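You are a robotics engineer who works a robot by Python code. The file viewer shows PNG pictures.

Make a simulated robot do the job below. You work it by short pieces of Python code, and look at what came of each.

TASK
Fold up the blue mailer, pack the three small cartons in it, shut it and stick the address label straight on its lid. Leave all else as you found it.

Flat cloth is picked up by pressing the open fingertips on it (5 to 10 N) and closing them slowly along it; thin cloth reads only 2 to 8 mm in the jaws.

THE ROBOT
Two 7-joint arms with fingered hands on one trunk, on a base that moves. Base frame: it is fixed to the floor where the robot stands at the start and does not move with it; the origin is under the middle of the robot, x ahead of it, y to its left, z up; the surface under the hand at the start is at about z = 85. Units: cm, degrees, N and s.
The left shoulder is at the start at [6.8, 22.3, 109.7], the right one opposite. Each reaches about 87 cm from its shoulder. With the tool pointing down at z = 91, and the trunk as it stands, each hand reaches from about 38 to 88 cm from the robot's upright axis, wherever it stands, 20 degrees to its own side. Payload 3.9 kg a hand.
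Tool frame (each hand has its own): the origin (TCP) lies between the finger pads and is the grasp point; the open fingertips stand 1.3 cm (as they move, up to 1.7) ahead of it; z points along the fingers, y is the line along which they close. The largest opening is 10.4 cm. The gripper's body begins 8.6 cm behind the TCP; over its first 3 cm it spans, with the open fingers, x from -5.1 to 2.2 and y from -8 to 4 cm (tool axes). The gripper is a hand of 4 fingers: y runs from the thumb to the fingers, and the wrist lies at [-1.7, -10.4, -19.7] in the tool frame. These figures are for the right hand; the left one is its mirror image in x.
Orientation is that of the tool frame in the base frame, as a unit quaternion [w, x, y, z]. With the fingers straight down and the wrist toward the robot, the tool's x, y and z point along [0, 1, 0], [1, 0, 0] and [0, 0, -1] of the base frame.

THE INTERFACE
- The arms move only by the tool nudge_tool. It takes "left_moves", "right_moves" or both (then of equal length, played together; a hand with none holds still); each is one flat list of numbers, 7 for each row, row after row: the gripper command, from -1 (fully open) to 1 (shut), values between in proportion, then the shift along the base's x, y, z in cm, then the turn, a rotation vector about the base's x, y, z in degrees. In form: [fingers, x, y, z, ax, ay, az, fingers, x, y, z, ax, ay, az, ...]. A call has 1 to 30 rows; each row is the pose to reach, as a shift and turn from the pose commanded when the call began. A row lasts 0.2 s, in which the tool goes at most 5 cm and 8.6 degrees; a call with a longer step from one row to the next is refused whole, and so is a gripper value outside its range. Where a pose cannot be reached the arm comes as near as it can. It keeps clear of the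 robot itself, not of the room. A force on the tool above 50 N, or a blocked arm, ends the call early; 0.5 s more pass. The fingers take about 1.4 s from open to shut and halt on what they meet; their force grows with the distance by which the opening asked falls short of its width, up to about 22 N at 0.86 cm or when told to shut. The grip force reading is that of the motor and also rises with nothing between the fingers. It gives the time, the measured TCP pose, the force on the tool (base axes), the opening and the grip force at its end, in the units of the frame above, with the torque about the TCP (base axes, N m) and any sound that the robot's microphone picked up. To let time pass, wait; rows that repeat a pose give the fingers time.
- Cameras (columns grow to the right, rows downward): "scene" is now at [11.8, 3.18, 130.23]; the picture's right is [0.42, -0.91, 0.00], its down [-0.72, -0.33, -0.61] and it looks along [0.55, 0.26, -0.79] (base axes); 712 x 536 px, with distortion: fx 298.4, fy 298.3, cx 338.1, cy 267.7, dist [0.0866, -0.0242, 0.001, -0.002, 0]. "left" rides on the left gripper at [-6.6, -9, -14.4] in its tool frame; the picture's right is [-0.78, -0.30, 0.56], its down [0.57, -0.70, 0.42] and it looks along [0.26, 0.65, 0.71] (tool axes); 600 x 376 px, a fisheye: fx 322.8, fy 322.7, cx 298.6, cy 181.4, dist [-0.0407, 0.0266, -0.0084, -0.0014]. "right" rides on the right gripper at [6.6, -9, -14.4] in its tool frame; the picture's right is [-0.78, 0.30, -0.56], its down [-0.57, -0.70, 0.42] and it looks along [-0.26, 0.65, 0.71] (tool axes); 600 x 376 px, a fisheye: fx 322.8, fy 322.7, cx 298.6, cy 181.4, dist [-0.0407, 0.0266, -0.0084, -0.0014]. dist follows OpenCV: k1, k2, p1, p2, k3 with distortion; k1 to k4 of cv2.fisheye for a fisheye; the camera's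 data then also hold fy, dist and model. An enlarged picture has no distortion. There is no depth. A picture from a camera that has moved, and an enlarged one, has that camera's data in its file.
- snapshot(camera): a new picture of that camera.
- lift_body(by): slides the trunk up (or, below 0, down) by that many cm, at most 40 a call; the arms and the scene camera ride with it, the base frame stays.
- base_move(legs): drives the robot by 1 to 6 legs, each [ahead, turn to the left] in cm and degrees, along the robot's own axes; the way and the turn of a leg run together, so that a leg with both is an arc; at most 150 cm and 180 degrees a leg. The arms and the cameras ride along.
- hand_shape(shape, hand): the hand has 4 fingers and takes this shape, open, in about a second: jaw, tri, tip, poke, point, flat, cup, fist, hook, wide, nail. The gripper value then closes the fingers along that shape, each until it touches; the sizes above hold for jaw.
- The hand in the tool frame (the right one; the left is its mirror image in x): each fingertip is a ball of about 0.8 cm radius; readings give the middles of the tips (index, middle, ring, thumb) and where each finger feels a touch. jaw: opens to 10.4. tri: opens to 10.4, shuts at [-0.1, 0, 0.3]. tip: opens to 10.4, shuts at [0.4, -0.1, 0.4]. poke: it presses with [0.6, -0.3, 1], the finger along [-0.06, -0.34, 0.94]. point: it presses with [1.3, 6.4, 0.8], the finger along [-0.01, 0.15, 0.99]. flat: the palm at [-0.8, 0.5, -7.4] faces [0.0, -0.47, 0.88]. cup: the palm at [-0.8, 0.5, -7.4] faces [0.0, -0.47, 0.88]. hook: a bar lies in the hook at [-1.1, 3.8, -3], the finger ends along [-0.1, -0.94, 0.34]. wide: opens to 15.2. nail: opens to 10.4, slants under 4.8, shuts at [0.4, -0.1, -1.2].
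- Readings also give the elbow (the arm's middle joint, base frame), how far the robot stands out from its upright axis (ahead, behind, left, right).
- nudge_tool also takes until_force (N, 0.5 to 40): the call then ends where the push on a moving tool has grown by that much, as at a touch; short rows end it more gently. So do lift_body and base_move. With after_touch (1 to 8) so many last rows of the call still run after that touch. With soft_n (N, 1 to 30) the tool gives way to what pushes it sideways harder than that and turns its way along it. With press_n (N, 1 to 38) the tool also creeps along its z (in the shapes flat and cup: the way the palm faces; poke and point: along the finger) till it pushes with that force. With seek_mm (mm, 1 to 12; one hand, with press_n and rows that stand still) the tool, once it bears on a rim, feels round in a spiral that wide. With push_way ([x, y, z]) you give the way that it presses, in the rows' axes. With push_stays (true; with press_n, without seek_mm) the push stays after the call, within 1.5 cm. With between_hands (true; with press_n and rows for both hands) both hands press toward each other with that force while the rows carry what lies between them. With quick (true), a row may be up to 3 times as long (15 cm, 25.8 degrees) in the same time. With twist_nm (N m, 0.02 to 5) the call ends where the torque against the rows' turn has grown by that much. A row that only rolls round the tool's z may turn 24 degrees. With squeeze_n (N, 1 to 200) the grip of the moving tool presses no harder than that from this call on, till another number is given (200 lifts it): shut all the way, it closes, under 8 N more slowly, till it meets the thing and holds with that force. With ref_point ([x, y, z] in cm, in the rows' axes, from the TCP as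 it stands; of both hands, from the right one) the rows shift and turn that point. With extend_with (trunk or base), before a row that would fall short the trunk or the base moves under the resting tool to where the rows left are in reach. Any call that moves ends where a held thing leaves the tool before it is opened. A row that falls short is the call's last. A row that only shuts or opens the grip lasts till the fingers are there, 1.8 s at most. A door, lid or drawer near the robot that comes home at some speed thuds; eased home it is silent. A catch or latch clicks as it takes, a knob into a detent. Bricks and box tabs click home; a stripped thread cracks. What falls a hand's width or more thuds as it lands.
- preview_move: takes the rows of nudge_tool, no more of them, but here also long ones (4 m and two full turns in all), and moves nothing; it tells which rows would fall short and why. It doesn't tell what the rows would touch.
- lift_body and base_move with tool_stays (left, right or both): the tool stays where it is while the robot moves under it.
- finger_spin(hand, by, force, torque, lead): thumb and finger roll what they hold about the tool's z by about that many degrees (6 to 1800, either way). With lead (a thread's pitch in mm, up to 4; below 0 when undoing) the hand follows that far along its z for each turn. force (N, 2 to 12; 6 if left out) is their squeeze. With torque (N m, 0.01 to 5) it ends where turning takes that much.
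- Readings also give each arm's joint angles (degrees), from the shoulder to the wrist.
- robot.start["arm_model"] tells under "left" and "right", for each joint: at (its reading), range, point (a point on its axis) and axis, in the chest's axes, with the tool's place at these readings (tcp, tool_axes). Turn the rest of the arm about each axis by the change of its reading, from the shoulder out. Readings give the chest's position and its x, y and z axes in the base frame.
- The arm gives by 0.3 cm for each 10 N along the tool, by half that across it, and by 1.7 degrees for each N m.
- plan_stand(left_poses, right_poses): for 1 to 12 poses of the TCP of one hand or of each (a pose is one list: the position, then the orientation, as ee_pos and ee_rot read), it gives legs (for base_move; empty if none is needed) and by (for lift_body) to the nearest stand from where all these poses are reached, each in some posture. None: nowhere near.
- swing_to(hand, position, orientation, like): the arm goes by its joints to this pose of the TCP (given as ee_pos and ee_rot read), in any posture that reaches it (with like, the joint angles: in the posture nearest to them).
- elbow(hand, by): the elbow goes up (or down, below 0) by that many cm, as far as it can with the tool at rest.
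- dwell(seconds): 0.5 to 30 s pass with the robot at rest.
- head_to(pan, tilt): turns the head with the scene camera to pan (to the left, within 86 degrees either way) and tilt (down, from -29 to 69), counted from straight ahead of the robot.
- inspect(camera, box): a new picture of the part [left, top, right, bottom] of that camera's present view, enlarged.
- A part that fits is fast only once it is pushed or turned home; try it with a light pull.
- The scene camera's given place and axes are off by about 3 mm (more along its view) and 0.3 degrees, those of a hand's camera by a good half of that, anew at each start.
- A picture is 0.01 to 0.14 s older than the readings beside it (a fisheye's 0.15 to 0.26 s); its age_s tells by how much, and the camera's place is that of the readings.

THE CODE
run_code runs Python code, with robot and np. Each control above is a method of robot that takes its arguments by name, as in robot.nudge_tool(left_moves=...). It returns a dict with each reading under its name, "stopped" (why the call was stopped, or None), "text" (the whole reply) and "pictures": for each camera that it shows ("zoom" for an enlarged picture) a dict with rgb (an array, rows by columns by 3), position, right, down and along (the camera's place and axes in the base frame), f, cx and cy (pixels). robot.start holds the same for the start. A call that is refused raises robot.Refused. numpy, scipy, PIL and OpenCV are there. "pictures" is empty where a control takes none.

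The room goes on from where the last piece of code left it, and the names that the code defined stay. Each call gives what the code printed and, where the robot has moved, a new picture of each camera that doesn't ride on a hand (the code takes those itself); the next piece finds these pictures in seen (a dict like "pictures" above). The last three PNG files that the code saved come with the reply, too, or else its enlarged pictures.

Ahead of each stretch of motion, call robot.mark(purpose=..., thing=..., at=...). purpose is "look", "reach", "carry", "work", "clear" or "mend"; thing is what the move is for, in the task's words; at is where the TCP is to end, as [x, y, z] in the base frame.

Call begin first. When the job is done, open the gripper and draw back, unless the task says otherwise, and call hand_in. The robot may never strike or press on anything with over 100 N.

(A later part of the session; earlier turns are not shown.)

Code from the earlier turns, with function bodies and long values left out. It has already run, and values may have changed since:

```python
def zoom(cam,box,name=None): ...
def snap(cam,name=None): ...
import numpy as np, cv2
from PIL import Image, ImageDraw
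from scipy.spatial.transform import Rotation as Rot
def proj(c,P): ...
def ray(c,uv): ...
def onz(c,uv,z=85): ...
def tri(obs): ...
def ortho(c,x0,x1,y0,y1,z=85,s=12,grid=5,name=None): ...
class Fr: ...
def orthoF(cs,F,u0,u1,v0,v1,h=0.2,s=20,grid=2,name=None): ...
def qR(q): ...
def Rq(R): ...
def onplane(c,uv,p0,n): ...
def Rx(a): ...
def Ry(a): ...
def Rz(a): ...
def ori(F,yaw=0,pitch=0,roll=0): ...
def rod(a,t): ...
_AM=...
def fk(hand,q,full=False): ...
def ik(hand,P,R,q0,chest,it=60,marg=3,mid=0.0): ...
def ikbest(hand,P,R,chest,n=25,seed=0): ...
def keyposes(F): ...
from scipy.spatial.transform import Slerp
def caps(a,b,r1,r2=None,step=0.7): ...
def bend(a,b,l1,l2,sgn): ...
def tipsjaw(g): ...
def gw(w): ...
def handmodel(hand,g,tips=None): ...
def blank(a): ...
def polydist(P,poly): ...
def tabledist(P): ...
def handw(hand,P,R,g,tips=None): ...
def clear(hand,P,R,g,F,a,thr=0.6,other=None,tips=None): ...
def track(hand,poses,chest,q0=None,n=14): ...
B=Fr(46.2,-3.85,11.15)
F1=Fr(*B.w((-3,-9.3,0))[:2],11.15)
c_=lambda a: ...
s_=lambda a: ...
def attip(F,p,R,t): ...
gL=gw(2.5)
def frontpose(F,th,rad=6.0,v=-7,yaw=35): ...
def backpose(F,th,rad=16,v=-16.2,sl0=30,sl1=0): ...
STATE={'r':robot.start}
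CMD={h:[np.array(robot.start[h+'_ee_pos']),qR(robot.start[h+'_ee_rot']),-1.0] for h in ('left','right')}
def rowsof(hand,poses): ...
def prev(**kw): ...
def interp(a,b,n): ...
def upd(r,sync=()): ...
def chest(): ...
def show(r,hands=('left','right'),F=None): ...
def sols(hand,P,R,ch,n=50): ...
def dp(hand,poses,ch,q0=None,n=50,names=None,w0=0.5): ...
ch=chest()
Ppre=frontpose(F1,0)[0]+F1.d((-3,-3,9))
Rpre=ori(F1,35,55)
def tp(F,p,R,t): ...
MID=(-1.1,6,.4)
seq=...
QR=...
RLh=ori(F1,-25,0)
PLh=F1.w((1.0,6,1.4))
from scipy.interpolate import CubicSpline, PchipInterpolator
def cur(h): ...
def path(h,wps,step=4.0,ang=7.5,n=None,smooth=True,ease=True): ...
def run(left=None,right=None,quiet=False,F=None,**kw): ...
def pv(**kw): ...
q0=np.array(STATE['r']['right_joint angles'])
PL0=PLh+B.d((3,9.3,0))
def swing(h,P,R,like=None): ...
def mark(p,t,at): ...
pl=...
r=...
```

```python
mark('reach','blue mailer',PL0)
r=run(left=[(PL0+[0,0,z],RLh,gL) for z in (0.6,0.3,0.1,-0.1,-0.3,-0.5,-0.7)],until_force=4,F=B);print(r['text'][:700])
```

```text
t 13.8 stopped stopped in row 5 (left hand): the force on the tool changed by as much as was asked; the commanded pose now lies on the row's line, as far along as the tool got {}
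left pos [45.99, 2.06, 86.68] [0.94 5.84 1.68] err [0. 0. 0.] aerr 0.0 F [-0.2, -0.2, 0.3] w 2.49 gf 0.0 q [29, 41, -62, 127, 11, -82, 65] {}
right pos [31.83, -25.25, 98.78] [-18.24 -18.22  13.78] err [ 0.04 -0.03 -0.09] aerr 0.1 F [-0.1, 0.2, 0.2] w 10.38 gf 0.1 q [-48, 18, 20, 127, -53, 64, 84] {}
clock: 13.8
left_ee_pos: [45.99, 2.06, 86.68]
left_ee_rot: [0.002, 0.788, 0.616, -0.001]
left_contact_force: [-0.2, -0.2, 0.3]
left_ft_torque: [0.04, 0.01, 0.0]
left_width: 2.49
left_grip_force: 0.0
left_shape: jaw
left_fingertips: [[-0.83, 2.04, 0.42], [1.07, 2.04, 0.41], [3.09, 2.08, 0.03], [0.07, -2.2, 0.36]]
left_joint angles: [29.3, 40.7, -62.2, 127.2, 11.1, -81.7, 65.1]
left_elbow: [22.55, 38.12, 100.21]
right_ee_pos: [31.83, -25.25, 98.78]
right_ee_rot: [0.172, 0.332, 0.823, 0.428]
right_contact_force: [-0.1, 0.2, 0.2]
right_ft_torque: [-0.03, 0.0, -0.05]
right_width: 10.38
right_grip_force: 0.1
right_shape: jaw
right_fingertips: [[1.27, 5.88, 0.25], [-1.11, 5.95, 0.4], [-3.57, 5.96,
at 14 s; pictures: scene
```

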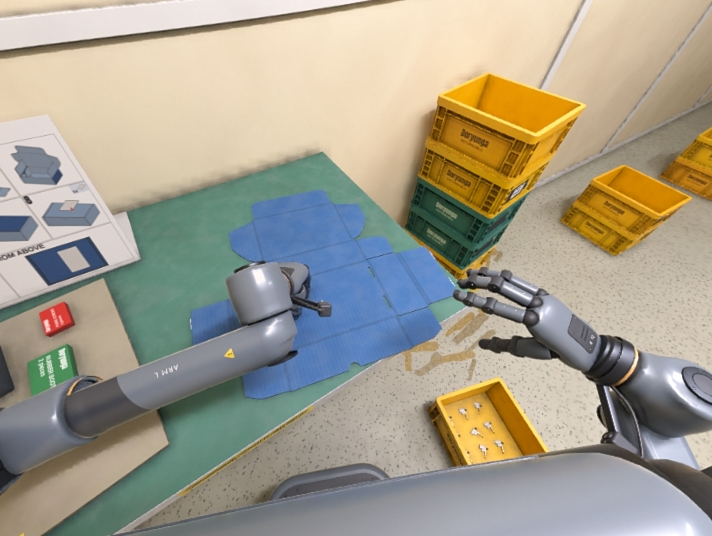

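```python
CMD['left'][1]=RLh
P0=CMD['left'][0].copy();d=B.d((-3,-9.3,0))
mark('work','blue mailer',P0+d)
s=np.arange(1,9)/8;s=s-0.6*np.sin(2*np.pi*s)/(2*np.pi)
r=run(left=[(P0,RLh,gL)]*4+[(P0+d*t,RLh,gL) for t in s],press_n=7,push_stays=True,F=F1);print(r['text'][:900])
S=snap('scene')
def zoomat(P,half=60,cam='scene',name=None,c=None):
    c=c or snap(cam);uv=proj(c,P)[0];hh,ww=c['rgb'].shape[:2];hx=half;hy=half*0.755 if cam=='scene' else half
    x=np.clip(uv[0],hx,ww-hx);y=np.clip(uv[1],hy,hh-hy)
    return zoom(cam,[int(x-hx),int(y-hy),int(x+hx),int(y+hy)],name)
Z=[S,zoomat(F1.w((8,-8,0)),130,c=S),zoomat(F1.w((-5,-14,0)),80,c=S),zoomat(F1.w((20,-8,0)),80,c=S)]
orthoF(Z,F1,-20,40,-32,32,0.25,16,name='a.png');
```

```text
t 16.6 stopped None {}
left pos [44.92, -7.32, 86.54] [1.07 6.14 1.54] err [0. 0. 0.] aerr 0.0 F [0.9, 3.3, 8.1] w 2.46 gf 0.0 q [36, 23, -68, 116, 7, -89, 69] {'left_touch': [None, None, None, [-0.25, -2.47, 1.27]]}
right pos [31.79, -25.2, 98.8] [-15.27  -8.86  13.8 ] err [-0.    0.02 -0.07] aerr 0.3 F [-0.3, -0.5, 0.1] w 10.38 gf 0.0 q [-48, 18, 20, 127, -53, 64, 84] {}
clock: 16.6
left_ee_pos: [44.92, -7.32, 86.54]
left_ee_rot: [0.0, 0.788, 0.615, -0.001]
left_contact_force: [0.9, 3.3, 8.1]
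left_still pressing with: 7
left_ft_torque: [0.08, 0.19, -0.07]
left_width: 2.46
left_grip_force: 0.0
left_shape: jaw
left_fingertips: [[-0.83, 2.04, 0.42], [1.07, 2.04, 0.41], [3.09, 2.08, 0.03], [0.09, -1.98, 0.33]]
left_touch: [-, -, -, [-0.25, -2.47, 1.27]]
left_joint angles: [35.6, 23.4, -68.2, 116.3, 7.2, -88.8, 69.0]
left_elbow: [26.07, 29.26, 98.21]
right_ee_pos: [31.79, -25.2, 98.8]
right_ee_rot: [0.171, 0.331, 0.824, 0.427]
right_contact_force: [-0.3, -0.5, 0.1]
right_ft_torque: [0.01, 0.03, 0.02]
right_width: 10.38
right_grip_force: 0.0
right_shape: jaw
right_fingertips: [[1.27, 5.88, 0.25], [-1.11, 5.95, 0.4], [-3.57, 5.96, -0.02], [0.05, -6.01, 0.07]]
right_joint angles: [-48.4, 18.1, 20.5, 126.8, -53.2, 64.3, 84.5]
right_elbow: [-14.29, -29.95, 100.62]
at 17 s; pictures: scene, a.png
```

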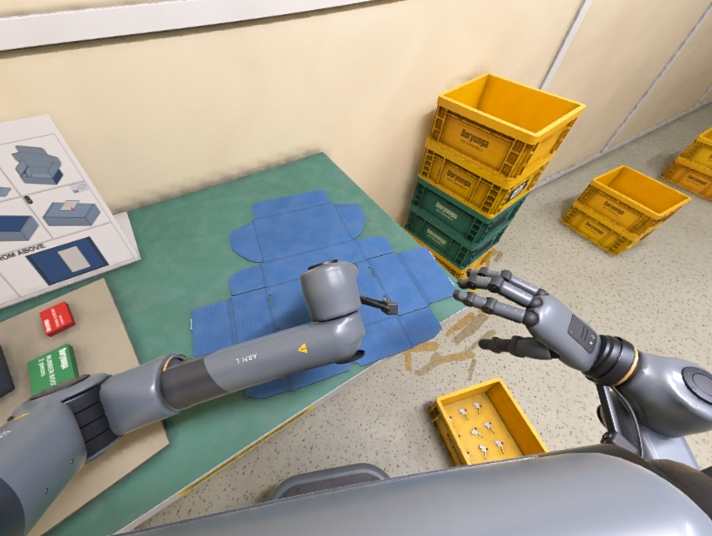

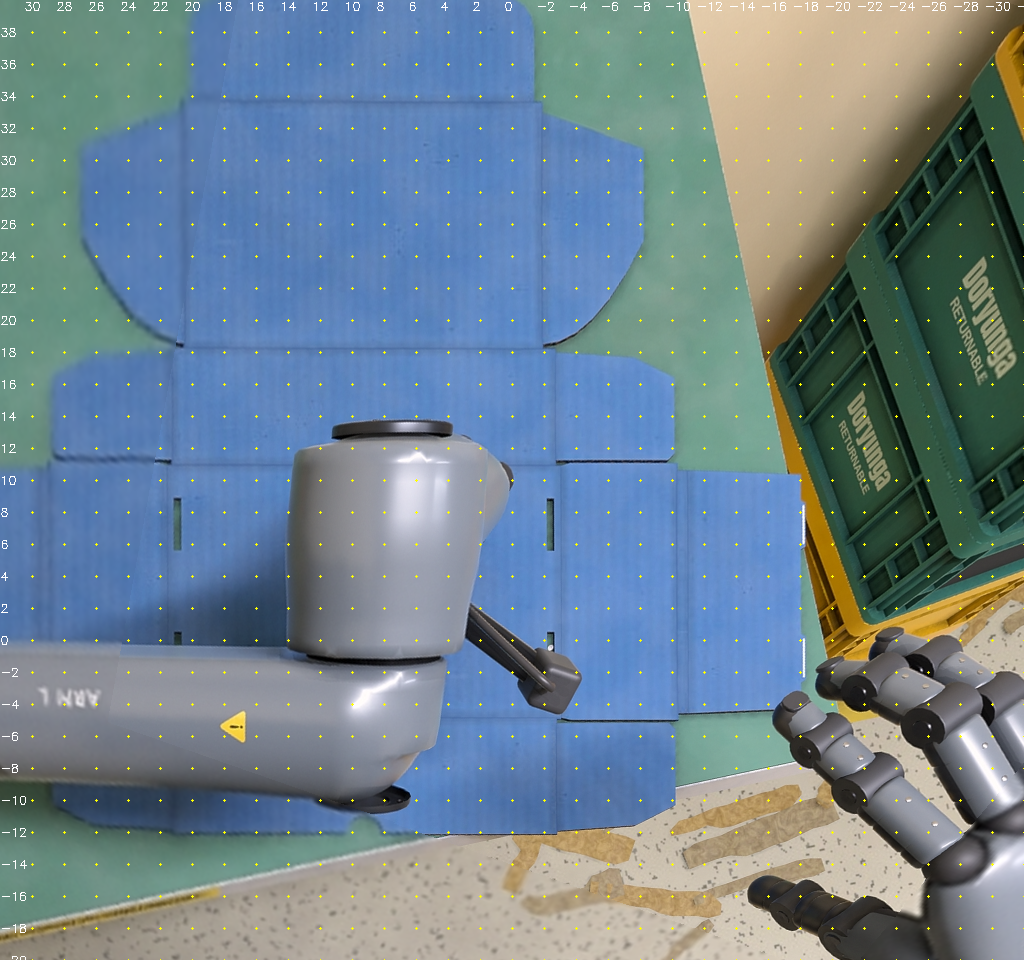

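```python
RLh=ori(B,-85,2.5,20);PL0=B.w((0.7,5.5,0.27+0.8+0.45))
print(clear('left',PL0,RLh,-1,B,{'front':120,'back':112},thr=1))
pl=path('left',[(CMD['left'][0]+[0,1,2.5],ori(B,-32,1,3),0.2),(PL0+[0,0,2.5],ori(B,-75,2.5,17),-1),(PL0+[0,0,0.4],RLh,-1)])
pv(left=pl)
mark('mend','blue mailer',PL0)
r=run(left=pl,F=B);print(r['left_elbow'],r['left_fingertips'])
```

```text
['floor/index 0.1', 'front/indexP 0.9', 'back/ringP 0.9', 'lid/palm 0.4', 'flapL/wrist 0.3', 'sideL/thumb 0.4', 'table/index 0.3']
left 10 ['every row is in reach']
t 19.1 stopped None {}
left pos [45.82, 1.4, 86.72] [0.64 5.22 1.72] err [-0.   -0.28 -0.2 ] aerr 0.2 F [0.6, -0.4, -0.3] w 10.37 gf 0.1 q [40, 57, -71, 131, 26, -48, 13] {}
right pos [31.85, -25.26, 98.77] [-18.22 -18.23  13.77] err [ 0.06 -0.04 -0.1 ] aerr 0.2 F [0.2, 0.5, 0.4] w 10.38 gf 0.0 q [-48, 18, 20, 127, -53, 64, 84] {}
[24.18, 43.02, 107.82] [[-1.26, 5.94, 0.32], [1.13, 5.93, 0.36], [3.56, 6.01, 0.09], [0.0, -5.91, 0.05]]
at 19 s; pictures: scene
```

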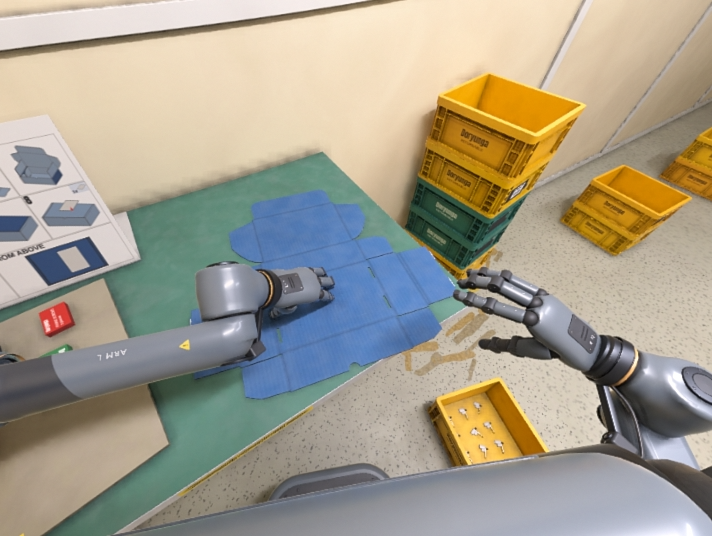

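```python
P0=CMD['left'][0].copy();d=B.d((-3,-9.3,0))
mark('work','blue mailer',P0+d)
r=run(left=[(P0,RLh,-1)]*3,press_n=7,push_way=[0,0,-1],push_stays=True,F=B)
print(r['left_fingertips'])
T=r.get('left_touch');tips=np.array(r['left_fingertips'])
ok=T is not None and all(t is None or abs(np.linalg.norm(np.array(t)-tips[i])-0.8)<0.15 for i,t in enumerate(T))
print('pads',ok)
if ok:
    P0=CMD['left'][0].copy();CMD['left'][1]=RLh
    r=run(left=[(P0+d*t,RLh,-1) for t in s],press_n=7,push_way=[0,0,-1],push_stays=True,F=F1)
    S=snap('scene')
    Z=[S,zoomat(F1.w((8,-8,0)),130,c=S),zoomat(F1.w((-5,-14,0)),80,c=S),zoomat(F1.w((20,-8,0)),80,c=S)]
    orthoF(Z,F1,-20,40,-32,32,0.25,16,name='a.png');
```

```text
t 19.9 stopped None {}
left pos [45.74, 1.37, 86.27] [0.56 5.21 1.27] err [0. 0. 0.] aerr 0.0 F [0.4, -1.0, 7.3] w 10.38 gf 0.1 q [39, 56, -72, 130, 25, -48, 13] {'left_mean force': [0.29, 0.15, 2.28], 'left_touch': [[-1.33, 5.9, 0.8], None, None, [-0.21, -6.34, 0.7]]}
right pos [31.78, -25.25, 98.8] [-18.29 -18.21  13.8 ] err [-0.01 -0.03 -0.07] aerr 0.1 F [-0.3, 0.4, 1.2] w 10.38 gf 0.0 q [-48, 18, 20, 127, -53, 64, 84] {'right_mean force': [-0.09, 0.19, 0.13]}
[[-1.26, 5.94, 0.32], [1.13, 5.93, 0.36], [3.56, 6.01, 0.09], [0.07, -6.09, 0.04]]
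pads False
at 20 s; pictures: scene
```

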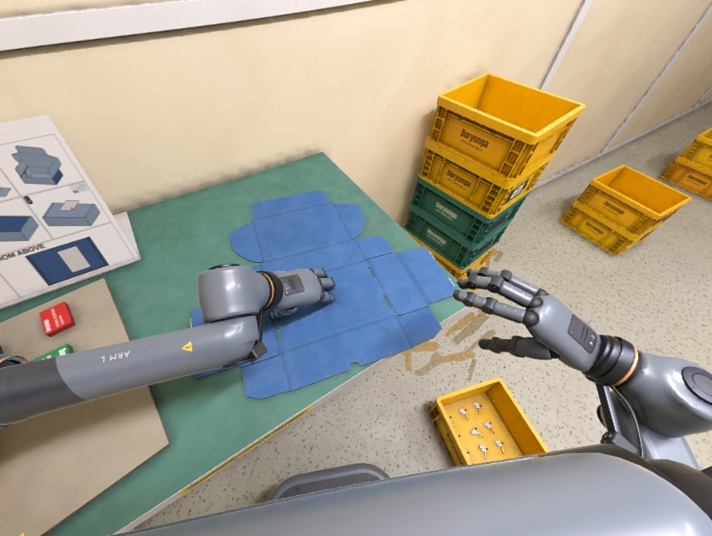

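```python
P0=CMD['left'][0].copy();CMD['left'][1]=RLh
r=run(left=[(P0+d*t,RLh,-1) for t in s],press_n=7,push_way=[0,0,-1],push_stays=True,F=F1)
S=snap('scene')
Z=[S,zoomat(F1.w((8,-8,0)),130,c=S),zoomat(F1.w((-5,-14,0)),80,c=S),zoomat(F1.w((20,-8,0)),80,c=S)]
orthoF(Z,F1,-20,40,-32,32,0.25,16,name='a.png');
```

```text
t 22.1 stopped None {}
left pos [44.52, -8.2, 86.18] [0.51 5.36 1.18] err [0. 0. 0.] aerr 0.0 F [0.9, 1.8, 6.9] w 10.17 gf 0.0 q [43, 37, -75, 122, 20, -58, 17] {'left_touch': [[-1.45, 5.99, 0.87], None, None, [-0.37, -6.36, 0.73]]}
right pos [31.78, -25.22, 98.81] [-15.28  -8.88  13.81] err [-0.01 -0.   -0.06] aerr 0.2 F [-0.2, 0.0, -0.5] w 10.38 gf 0.1 q [-48, 18, 20, 127, -53, 64, 84] {}
at 22 s; pictures: scene, a.png
```

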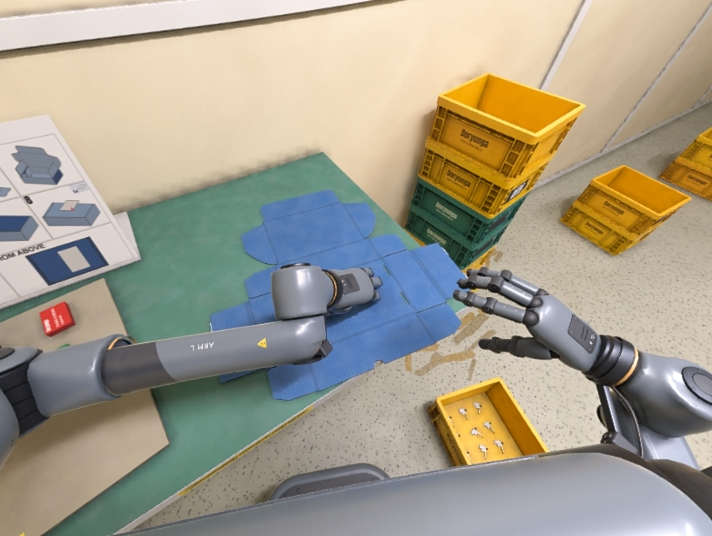

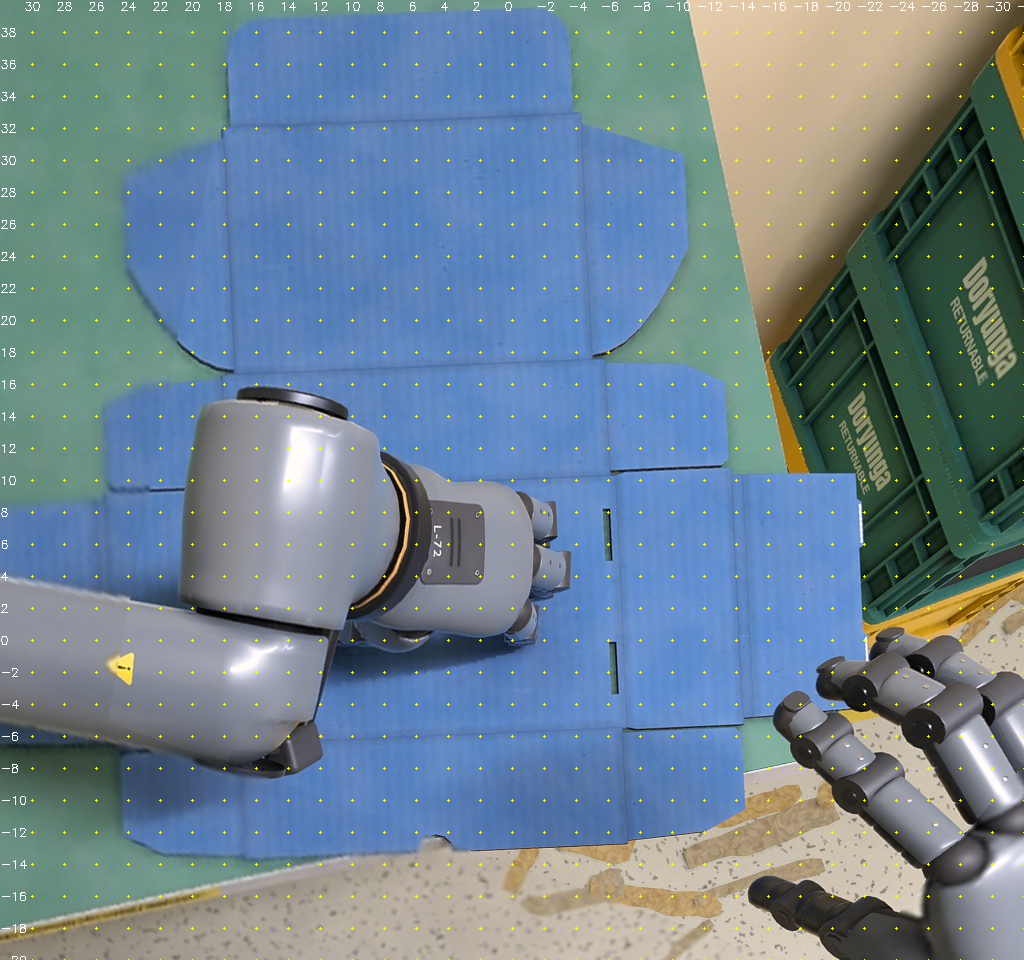

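```python
P0=CMD['left'][0].copy();CMD['left'][1]=RLh;d=F1.d((-1.5,-6.3,0))
mark('work','blue mailer',P0+d)
s=np.arange(1,11)/10;s=s-0.5*np.sin(2*np.pi*s)/(2*np.pi)
r=run(left=[(P0,RLh,-1)]*2+[(P0+d*t,RLh,-1) for t in s],press_n=15,push_way=[0,0,-1],push_stays=True,F=F1)
def look(F,name='a.png',h=0.25):
    S=snap('scene')
    Z=[S,zoomat(F.w((8,-8,0)),130,c=S),zoomat(F.w((-5,-14,0)),80,c=S),zoomat(F.w((20,-8,0)),80,c=S)]
    orthoF(Z,F,-20,40,-32,32,h,16,name=name);return Z
Z=look(F1)
```

```text
t 24.9 stopped None {}
left pos [44.3, -14.7, 86.67] [-0.96 -0.98  1.67] err [0. 0. 0.] aerr 0.0 F [1.2, 5.1, 15.9] w 9.38 gf 0.1 q [46, 25, -76, 113, 17, -61, 20] {'left_touch': [[-1.62, 5.3, 1.21], None, None, [-0.44, -6.56, 0.83]]}
right pos [31.5, -25.15, 98.95] [-15.54  -8.76  13.95] err [-0.29  0.07  0.08] aerr 0.2 F [0.2, -0.6, 0.7] w 10.38 gf 0.0 q [-48, 18, 20, 127, -53, 64, 84] {}
at 25 s; pictures: scene, a.png
```

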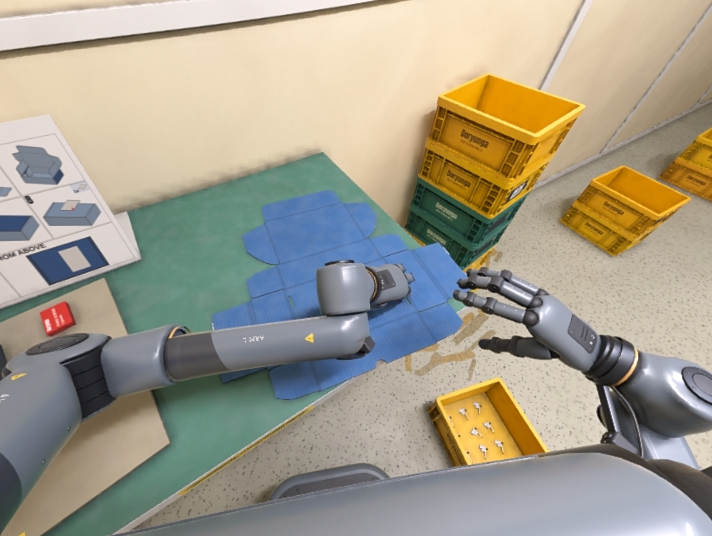

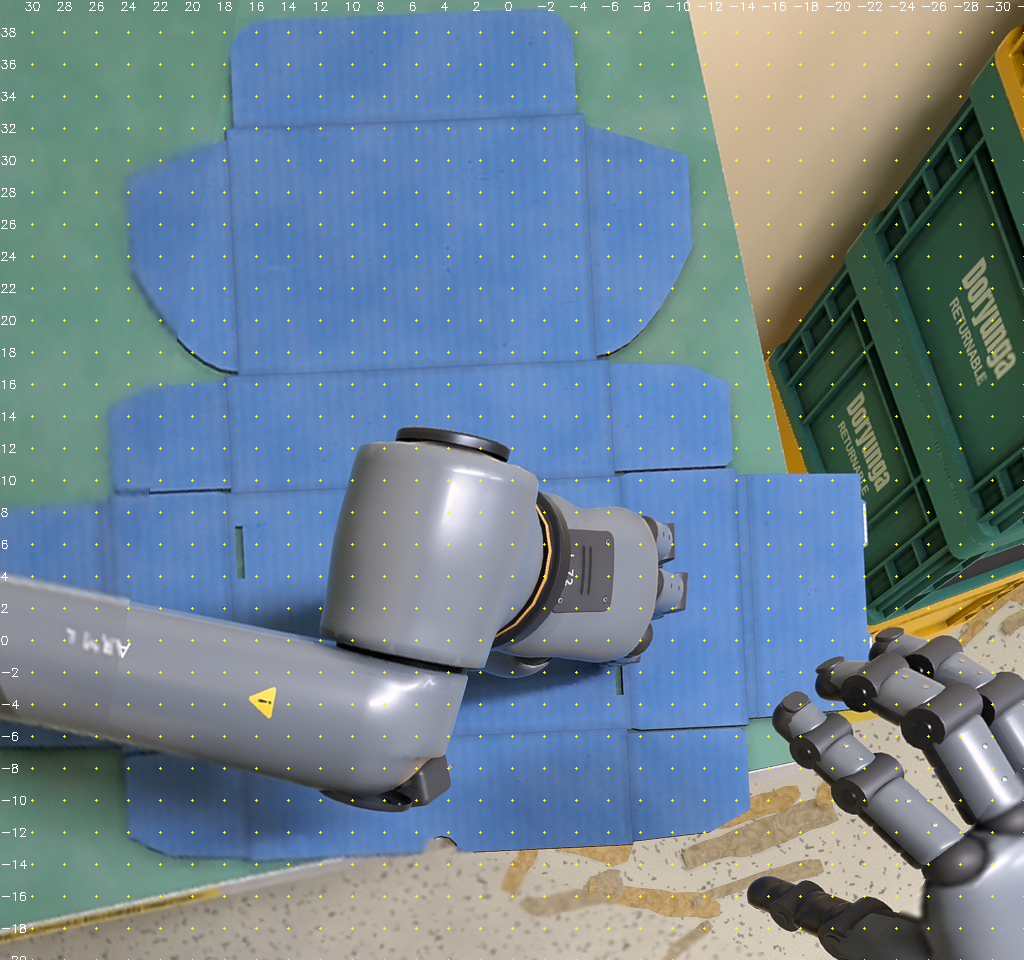

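```python
def overlay(c,F,a,name=None,col=(255,255,0),only=None,hands=False,scale=1):
    im=np.ascontiguousarray(cv2.resize(c['rgb'],None,fx=scale,fy=scale,interpolation=cv2.INTER_CUBIC))
    for n,poly in blank(a).items():
        if only and n not in only: continue
        pts=np.vstack([np.linspace(poly[i],poly[(i+1)%len(poly)],8) for i in range(len(poly))])+[0,0,0.1]
        uv=(proj(c,F.w(pts))+0.5)*scale-0.5
        cv2.polylines(im,[np.round(uv*16).astype(np.int32)],True,col,1,cv2.LINE_AA,4)
    if name: Image.fromarray(im).save(name)
    return im
F2=Fr(*F1.w((1.95,5.3,0))[:2],F1.a+2.3);print(F2.o,F2.a)
overlay(Z[1],F2,{},'a.png',scale=1.5);
orthoF(Z,F2,-20,20,-32,8,0.25,24,name='b.png');
RLh=ori(F2,-85,2.5,20);PLh=F2.w((0.9,5.5,1.3));OL=handw('left',PLh,RLh,-1)
for th in (-30,0,15,30,60,90,110,120):
    print('front',th,clear('right',*frontpose(F2,th,v=-9.5,yaw=25),-1,F2,{'front':max(th,0)},other=OL,thr=1),'| L',clear('left',PLh,RLh,-1,F2,{'front':th}))
```

```text
[45.94333243 -7.97754428 85.        ] 13.45
front -30 ['front/thumbM -0.4', 'earFR/thumbP 0.1', 'table/thumb -0.1'] | L ['floor/index -0.1', 'sideL/thumb 0.2', 'table/index 0.1']
front 0 ['front/thumbM -1.0', 'earFR/thumbM 0.8', 'table/thumb 0.5'] | L ['floor/index -0.1', 'sideL/thumb 0.2', 'table/index 0.1']
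front 15 ['front/thumbM -0.9', 'earFR/thumbM 0.9', 'table/thumb 0.7'] | L ['floor/index -0.1', 'sideL/thumb 0.2', 'table/index 0.1']
front 30 ['front/thumbM -0.7', 'earFR/thumbM 1.0'] | L ['floor/index -0.1', 'sideL/thumb 0.2', 'table/index 0.1']
front 60 ['front/thumbM -0.2'] | L ['floor/index -0.1', 'sideL/thumb 0.2', 'table/index 0.1']
front 90 ['front/thumb 0.0'] | L ['floor/index -0.1', 'sideL/thumb 0.2', 'table/index 0.1']
front 110 ['front/thumb -0.0'] | L ['floor/index -0.1', 'sideL/thumb 0.2', 'table/index 0.1']
front 120 ['front/thumb 0.0'] | L ['floor/index -0.1', 'sideL/thumb 0.2', 'table/index 0.1']
at 25 s; pictures: a.png, b.png
```

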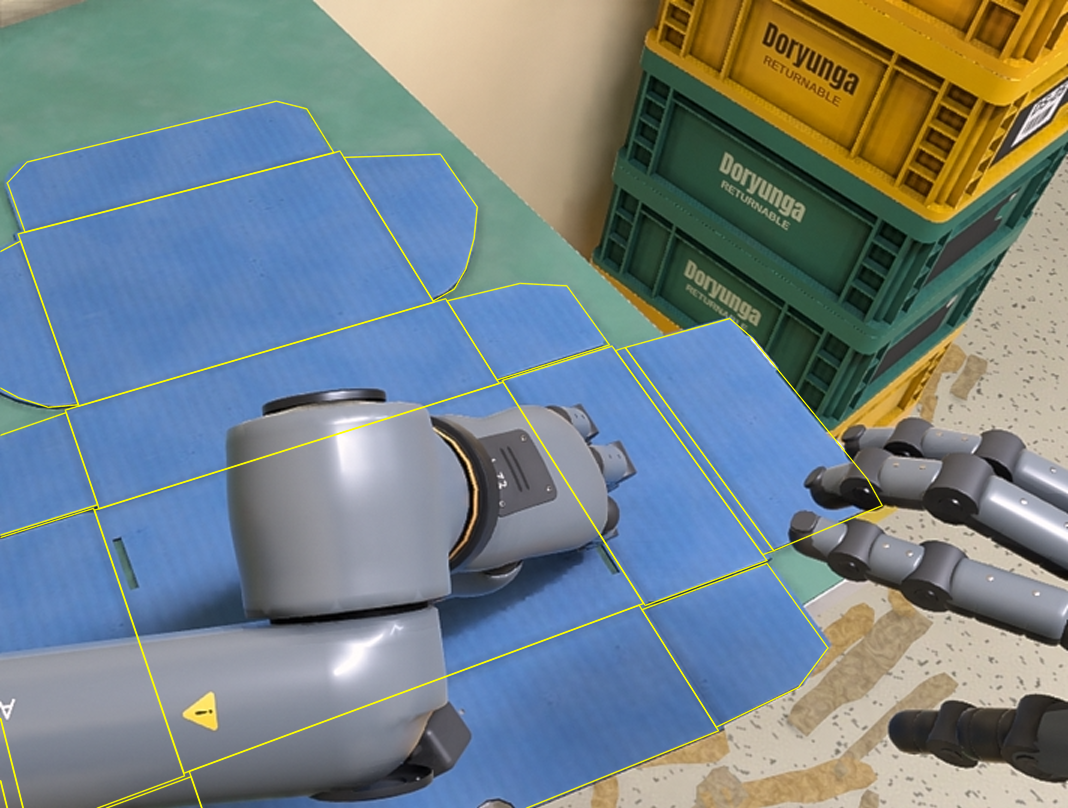

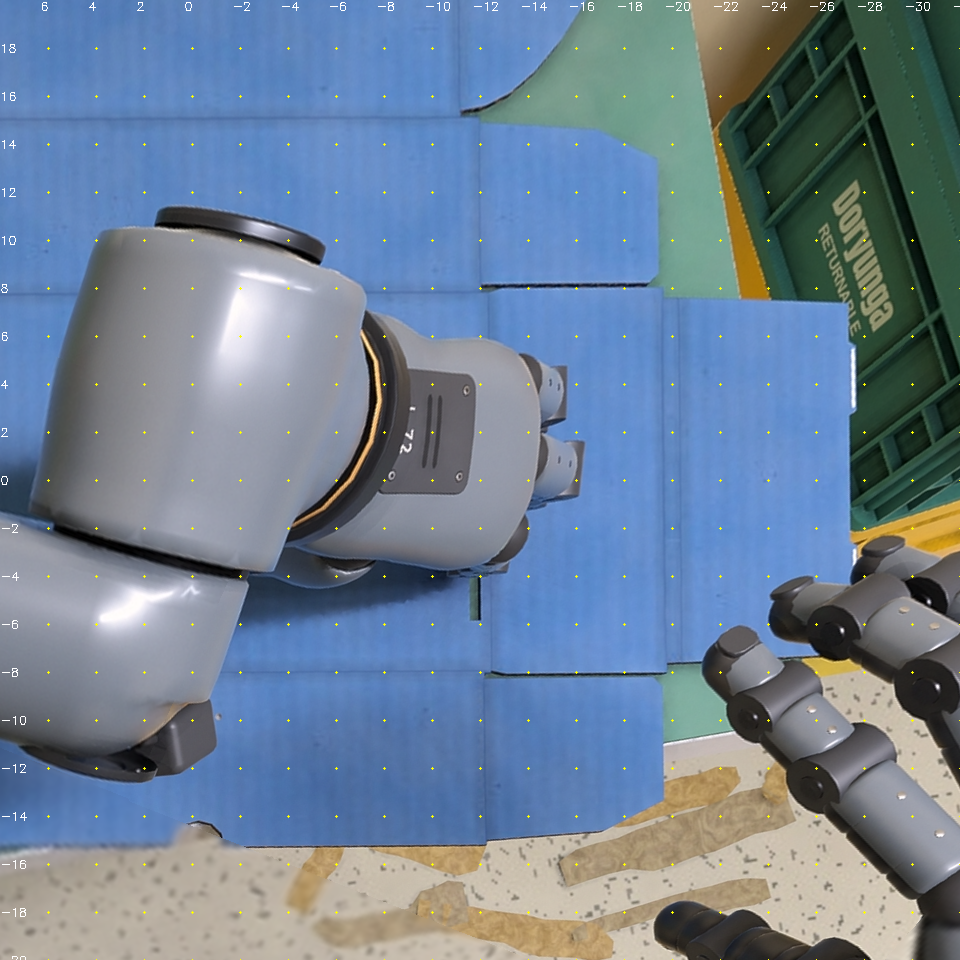

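```python
F2=Fr(*F2.w((-0.08,-0.08,0))[:2],F2.a)
TH=(0,-6,.1)
RLh=ori(F2,-85,2.5,20);PLh=F2.w((0.9,5.5,1.3))
Rf=ori(F2,25,70)
pr=path('right',[(*tp(F2,(-19.5,-13,1),ori(F2,28,66),TH),-1),(*tp(F2,(-17,-11.5,-2.6),Rf,TH),-1),(*tp(F2,(-14.3,-10.3,-2.9),Rf,TH),-1)],step=2.0)
pl=path('left',[(CMD['left'][0]+[0,0,1.8],CMD['left'][1],-1),(PLh+[0,-2,2],RLh,-1),(PLh+[0,0,0.3],RLh,-1)],n=len(pr))
def frontpose(F,th,v=-10.3,yaw=25):
    rad=np.interp(th,[0,45,90],[6.4,6.0,5.7])
    R=ori(F,yaw,np.interp(th,[0,90,120],[70,42,38]))
    p=(-7.87-rad*c_(th)-0.9*s_(th),v+np.interp(th,[10,70],[0,2.5]),0.1+rad*s_(th)-0.9*c_(th))
    return attip(F,p,R,TH),R
arc=[(*frontpose(F2,t),-1) for t in np.arange(-10,111,8)]
pv(left=pl,right=pr+arc)
for a,b in zip(pl,pr): print(clear('right',*b,F2,{},other=handw('left',*a),thr=0.8))
```

```text
left 8 ['every row is in reach']
right 24 ['every row is in reach']
[]
[]
[]
[]
[]
[]
[]
['front/thumbM 0.4', 'earFR/thumbM 0.7']
at 25 s; pictures: scene
```

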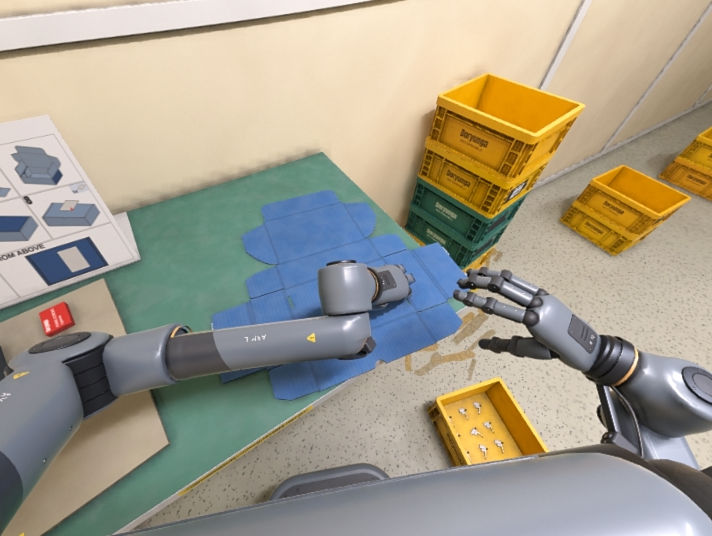

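```python
mark('reach','blue mailer',pr[-1][0])
r=run(left=pl,right=pr,F=F2)
mark('work','blue mailer',PLh)
r=run(left=[cur('left')]*3,press_n=10,push_way=[0,0,-1],push_stays=True,F=F2)
S=snap('scene');z=zoomat(F2.w((-6,-6,0)),90,c=S);overlay(z,F2,{},'a.png');snap('right','b.png');
```

```text
t 28.2 stopped None {}
left pos [45.6, -2.8, 86.33] [0.95 5.2  1.33] err [ 0.12 -0.28 -0.27] aerr 0.6 F [0.8, -3.6, 11.8] w 9.34 gf 0.2 q [39, 46, -71, 126, 22, -56, 15] {'left_touch': [[-1.59, 6.57, 0.76], None, None, [-0.25, -6.76, 0.68]]}
right pos [35.86, -20.15, 87.63] [-12.56  -9.41   2.63] err [-0.05  0.05 -0.14] aerr 0.2 F [-0.2, -0.4, -0.9] w 10.38 gf 0.0 q [-42, 13, -2, 106, -38, 61, 48] {}
t 29.3 stopped None {}
left pos [45.52, -2.66, 86.33] [0.91 5.35 1.33] err [0. 0. 0.] aerr 0.0 F [1.6, -2.3, 8.9] w 9.16 gf 0.2 q [39, 47, -71, 127, 22, -55, 15] {'left_mean force': [0.9, -2.68, 10.51], 'left_touch': [[-1.76, 6.45, 0.66], None, None, [-0.32, -6.52, 0.76]]}
right pos [35.84, -20.25, 87.67] [-12.6   -9.51   2.67] err [-0.07 -0.05 -0.1 ] aerr 0.2 F [-0.1, 0.1, -0.6] w 10.38 gf 0.1 q [-42, 13, -2, 106, -38, 61, 48] {'right_mean force': [-0.2, 0.12, 0.03]}
at 30 s; pictures: scene, a.png, b.png
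```

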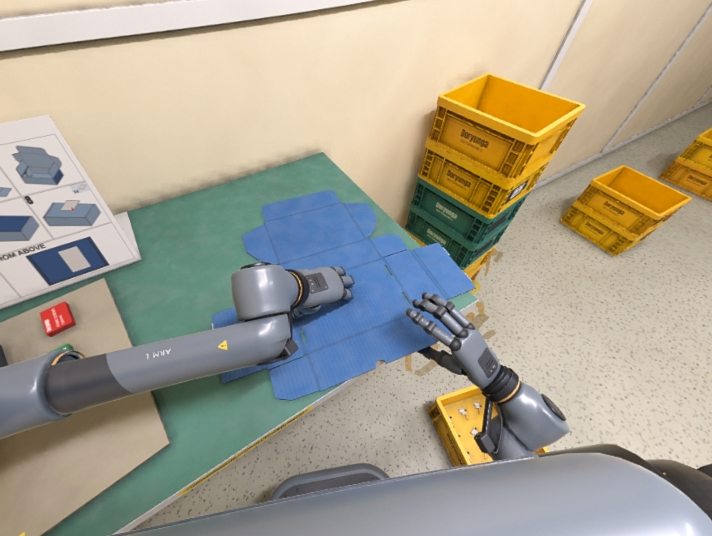

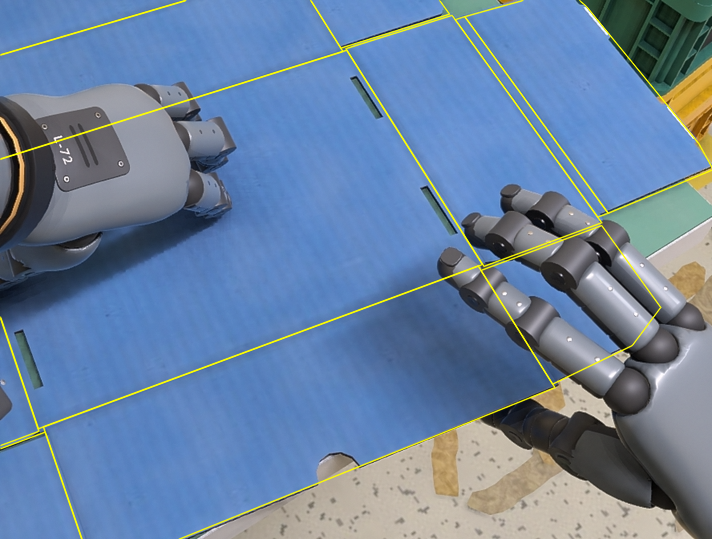

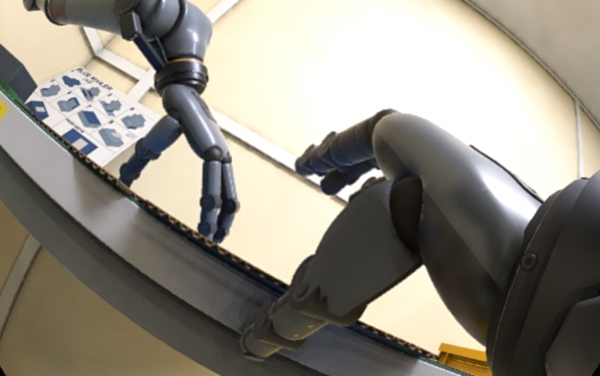

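```python
print(r['left_fingertips'])
mark('work','blue mailer front wall',frontpose(F2,110)[0])
r=run(right=[(*frontpose(F2,t),-1) for t in np.arange(-10,47,8)],F=F2)
S=snap('scene');z=zoomat(F2.w((-6,-6,0)),90,c=S);overlay(z,F2,{'front':52},'a.png');snap('right','b.png');
```

```text
[[-1.26, 6.0, 0.21], [1.13, 5.93, 0.36], [3.56, 6.01, 0.09], [-0.05, -5.95, 0.01]]
t 31.8 stopped None {}
left pos [45.58, -2.54, 86.54] [0.99 5.45 1.54] err [0.06 0.12 0.21] aerr 0.7 F [0.5, 4.9, 9.4] w 9.27 gf 0.2 q [39, 47, -71, 127, 22, -55, 15] {'left_touch': [[-1.51, 5.81, 0.95], None, None, [-0.23, -6.4, 0.78]]}
right pos [38.22, -17.65, 93.8] [-9.68 -7.53  8.8 ] err [ 0.04 -0.12  0.  ] aerr 0.2 F [-2.6, -4.1, -3.0] w 10.23 gf 0.0 q [-44, 26, -4, 126, -49, 36, 67] {'right_touch': [None, None, None, [-0.14, -4.88, -0.98]]}
at 32 s; pictures: scene, a.png, b.png
```

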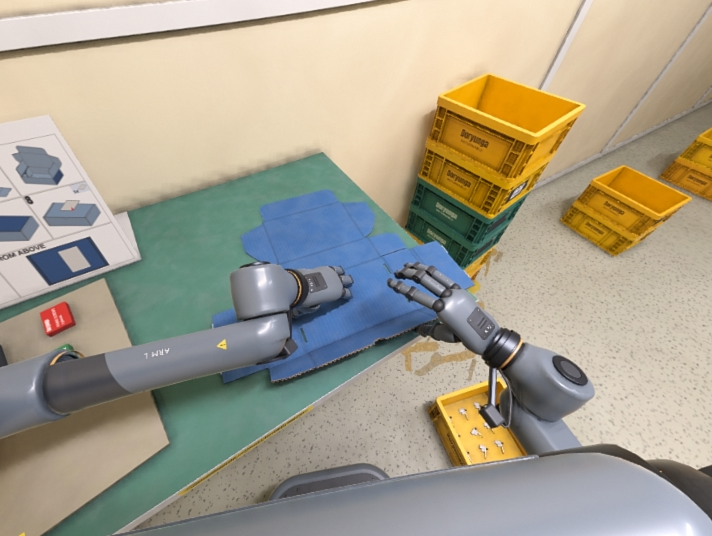

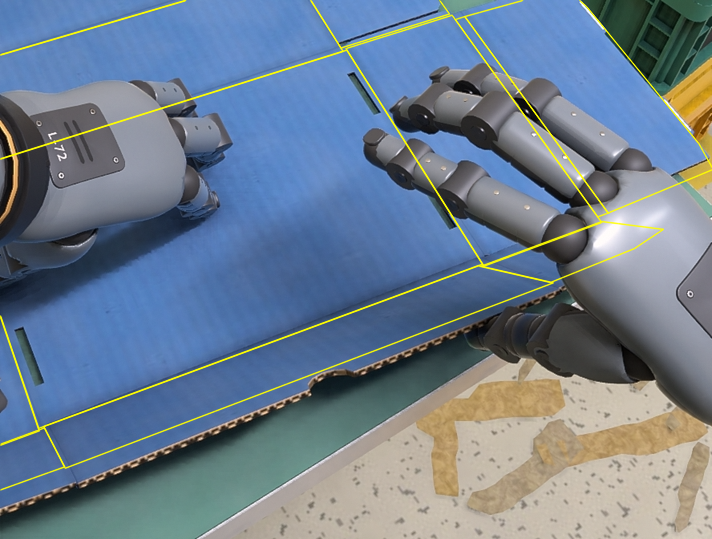

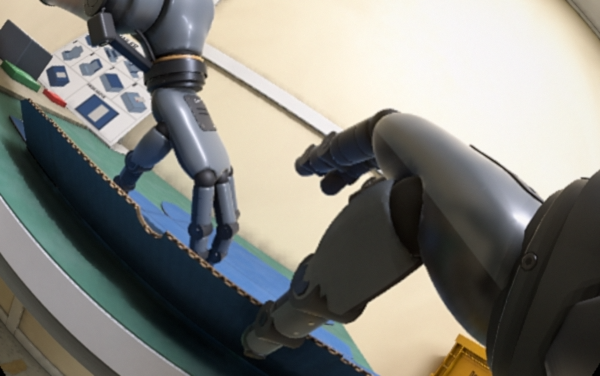

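```python
def hold(h,n,F=None,**kw):
    r=STATE['r'];CMD[h][0]=np.array(r[h+'_ee_pos']);CMD[h][1]=qR(r[h+'_ee_rot'])
    return run(**{h:[cur(h)]*3},press_n=n,push_way=[0,0,-1],push_stays=True,F=F,**kw)
r=hold('left',17,F2)
def frontpose(F,th,v=-8.8,yaw=25):
    rad=np.interp(th,[0,45,90],[6.4,6.0,5.9])
    R=ori(F,yaw,np.interp(th,[0,90,120],[70,42,38]))
    p=(-7.87-rad*c_(th)-0.9*s_(th),v,0.1+rad*s_(th)-0.9*c_(th))
    return attip(F,p,R,TH),R
r=run(right=[(*frontpose(F2,t),-1) for t in np.arange(54,119,8)],F=F2)
S=snap('scene');z=zoomat(F2.w((-6,-6,0)),90,c=S);overlay(z,F2,{'front':114},'a.png');snap('right','b.png');snap('left','c.png');
```

```text
t 34.9 stopped None {}
left pos [45.5, -2.59, 86.43] [0.9  5.42 1.43] err [0. 0. 0.] aerr 0.0 F [-0.4, 1.4, 17.2] w 9.08 gf 0.0 q [38, 47, -71, 127, 21, -54, 15] {'left_mean force': [-0.44, 0.57, 14.51], 'left_touch': [[-1.73, 6.04, 0.97], None, None, [-0.17, -6.52, 0.8]]}
right pos [38.01, -17.41, 93.77] [-9.83 -7.25  8.77] err [-0.17  0.12 -0.03] aerr 0.2 F [-1.2, -0.2, -2.5] w 9.67 gf 0.1 q [-44, 25, -4, 126, -49, 36, 67] {'right_mean force': [-0.94, -0.09, -3.21], 'right_touch': [None, None, None, [-0.16, -5.1, -0.75]]}
t 37.2 stopped None {}
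left pos [45.55, -2.71, 86.55] [0.92 5.29 1.55] err [ 0.05 -0.12  0.12] aerr 0.2 F [1.6, 0.0, 16.5] w 9.17 gf 0.0 q [38, 47, -71, 126, 21, -54, 15] {'left_touch': [[-1.64, 6.03, 1.04], None, None, [-0.18, -6.66, 0.81]]}
right pos [45.67, -15.03, 94.62] [-1.83 -6.72  9.62] err [-0.17  0.08  0.09] aerr 0.5 F [-4.4, -1.5, -1.7] w 9.4 gf 0.0 q [-18, 69, -19, 127, -54, 1, 105] {'right_touch': [None, None, None, [-0.2, -5.54, 0.56]]}
at 38 s; pictures: scene, a.png, b.png, c.png
```

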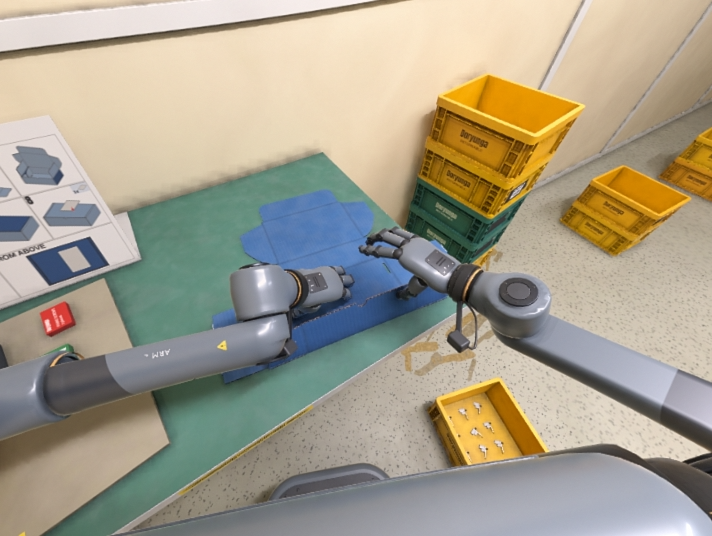

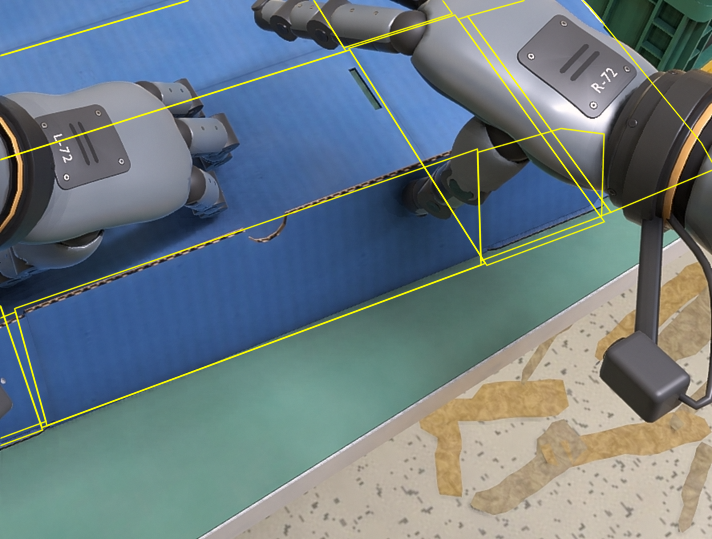

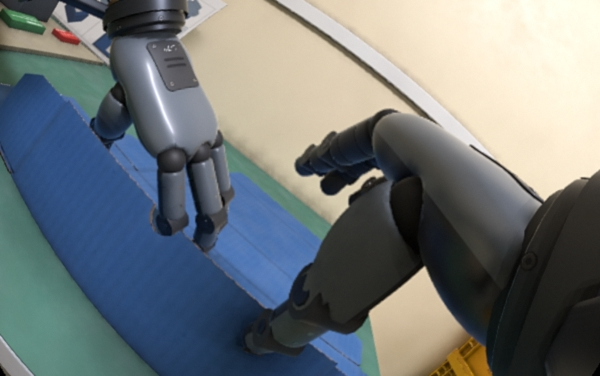

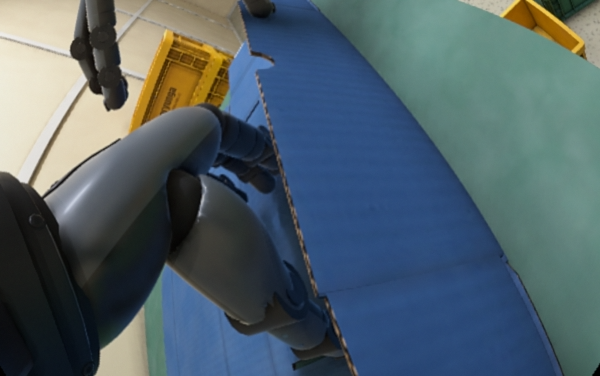

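```python
mark('work','blue mailer front wall',frontpose(F2,84)[0])
r=run(right=[(*frontpose(F2,t),-1) for t in (110,101,92,84)],F=F2)
S=snap('scene');z=zoomat(F2.w((-6,-6,0)),90,c=S);overlay(z,F2,{'front':90},'a.png');c=snap('right');overlay(c,F2,{'front':90},'b.png',scale=1.5,only=['front','earFL','earFR','floor']);c=snap('left');overlay(c,F2,{'front':90},'c.png',scale=1.5,only=['front','earFL','earFR','floor']);
```

```text
t 39.1 stopped None {}
left pos [45.55, -2.68, 86.55] [0.93 5.32 1.55] err [ 0.05 -0.09  0.12] aerr 0.4 F [1.9, 1.5, 16.8] w 9.17 gf 0.1 q [38, 47, -71, 127, 21, -54, 15] {'left_touch': [[-1.69, 6.05, 0.9], None, None, [-0.26, -6.54, 0.81]]}
right pos [42.1, -16.04, 95.18] [-5.53 -6.87 10.18] err [-0.04  0.13  0.06] aerr 0.1 F [-1.8, -0.3, -0.3] w 9.42 gf 0.1 q [-33, 49, -7, 129, -59, 15, 94] {'right_touch': [None, None, None, [-0.32, -5.12, 0.54]]}
at 40 s; pictures: scene, a.png, b.png, c.png
```

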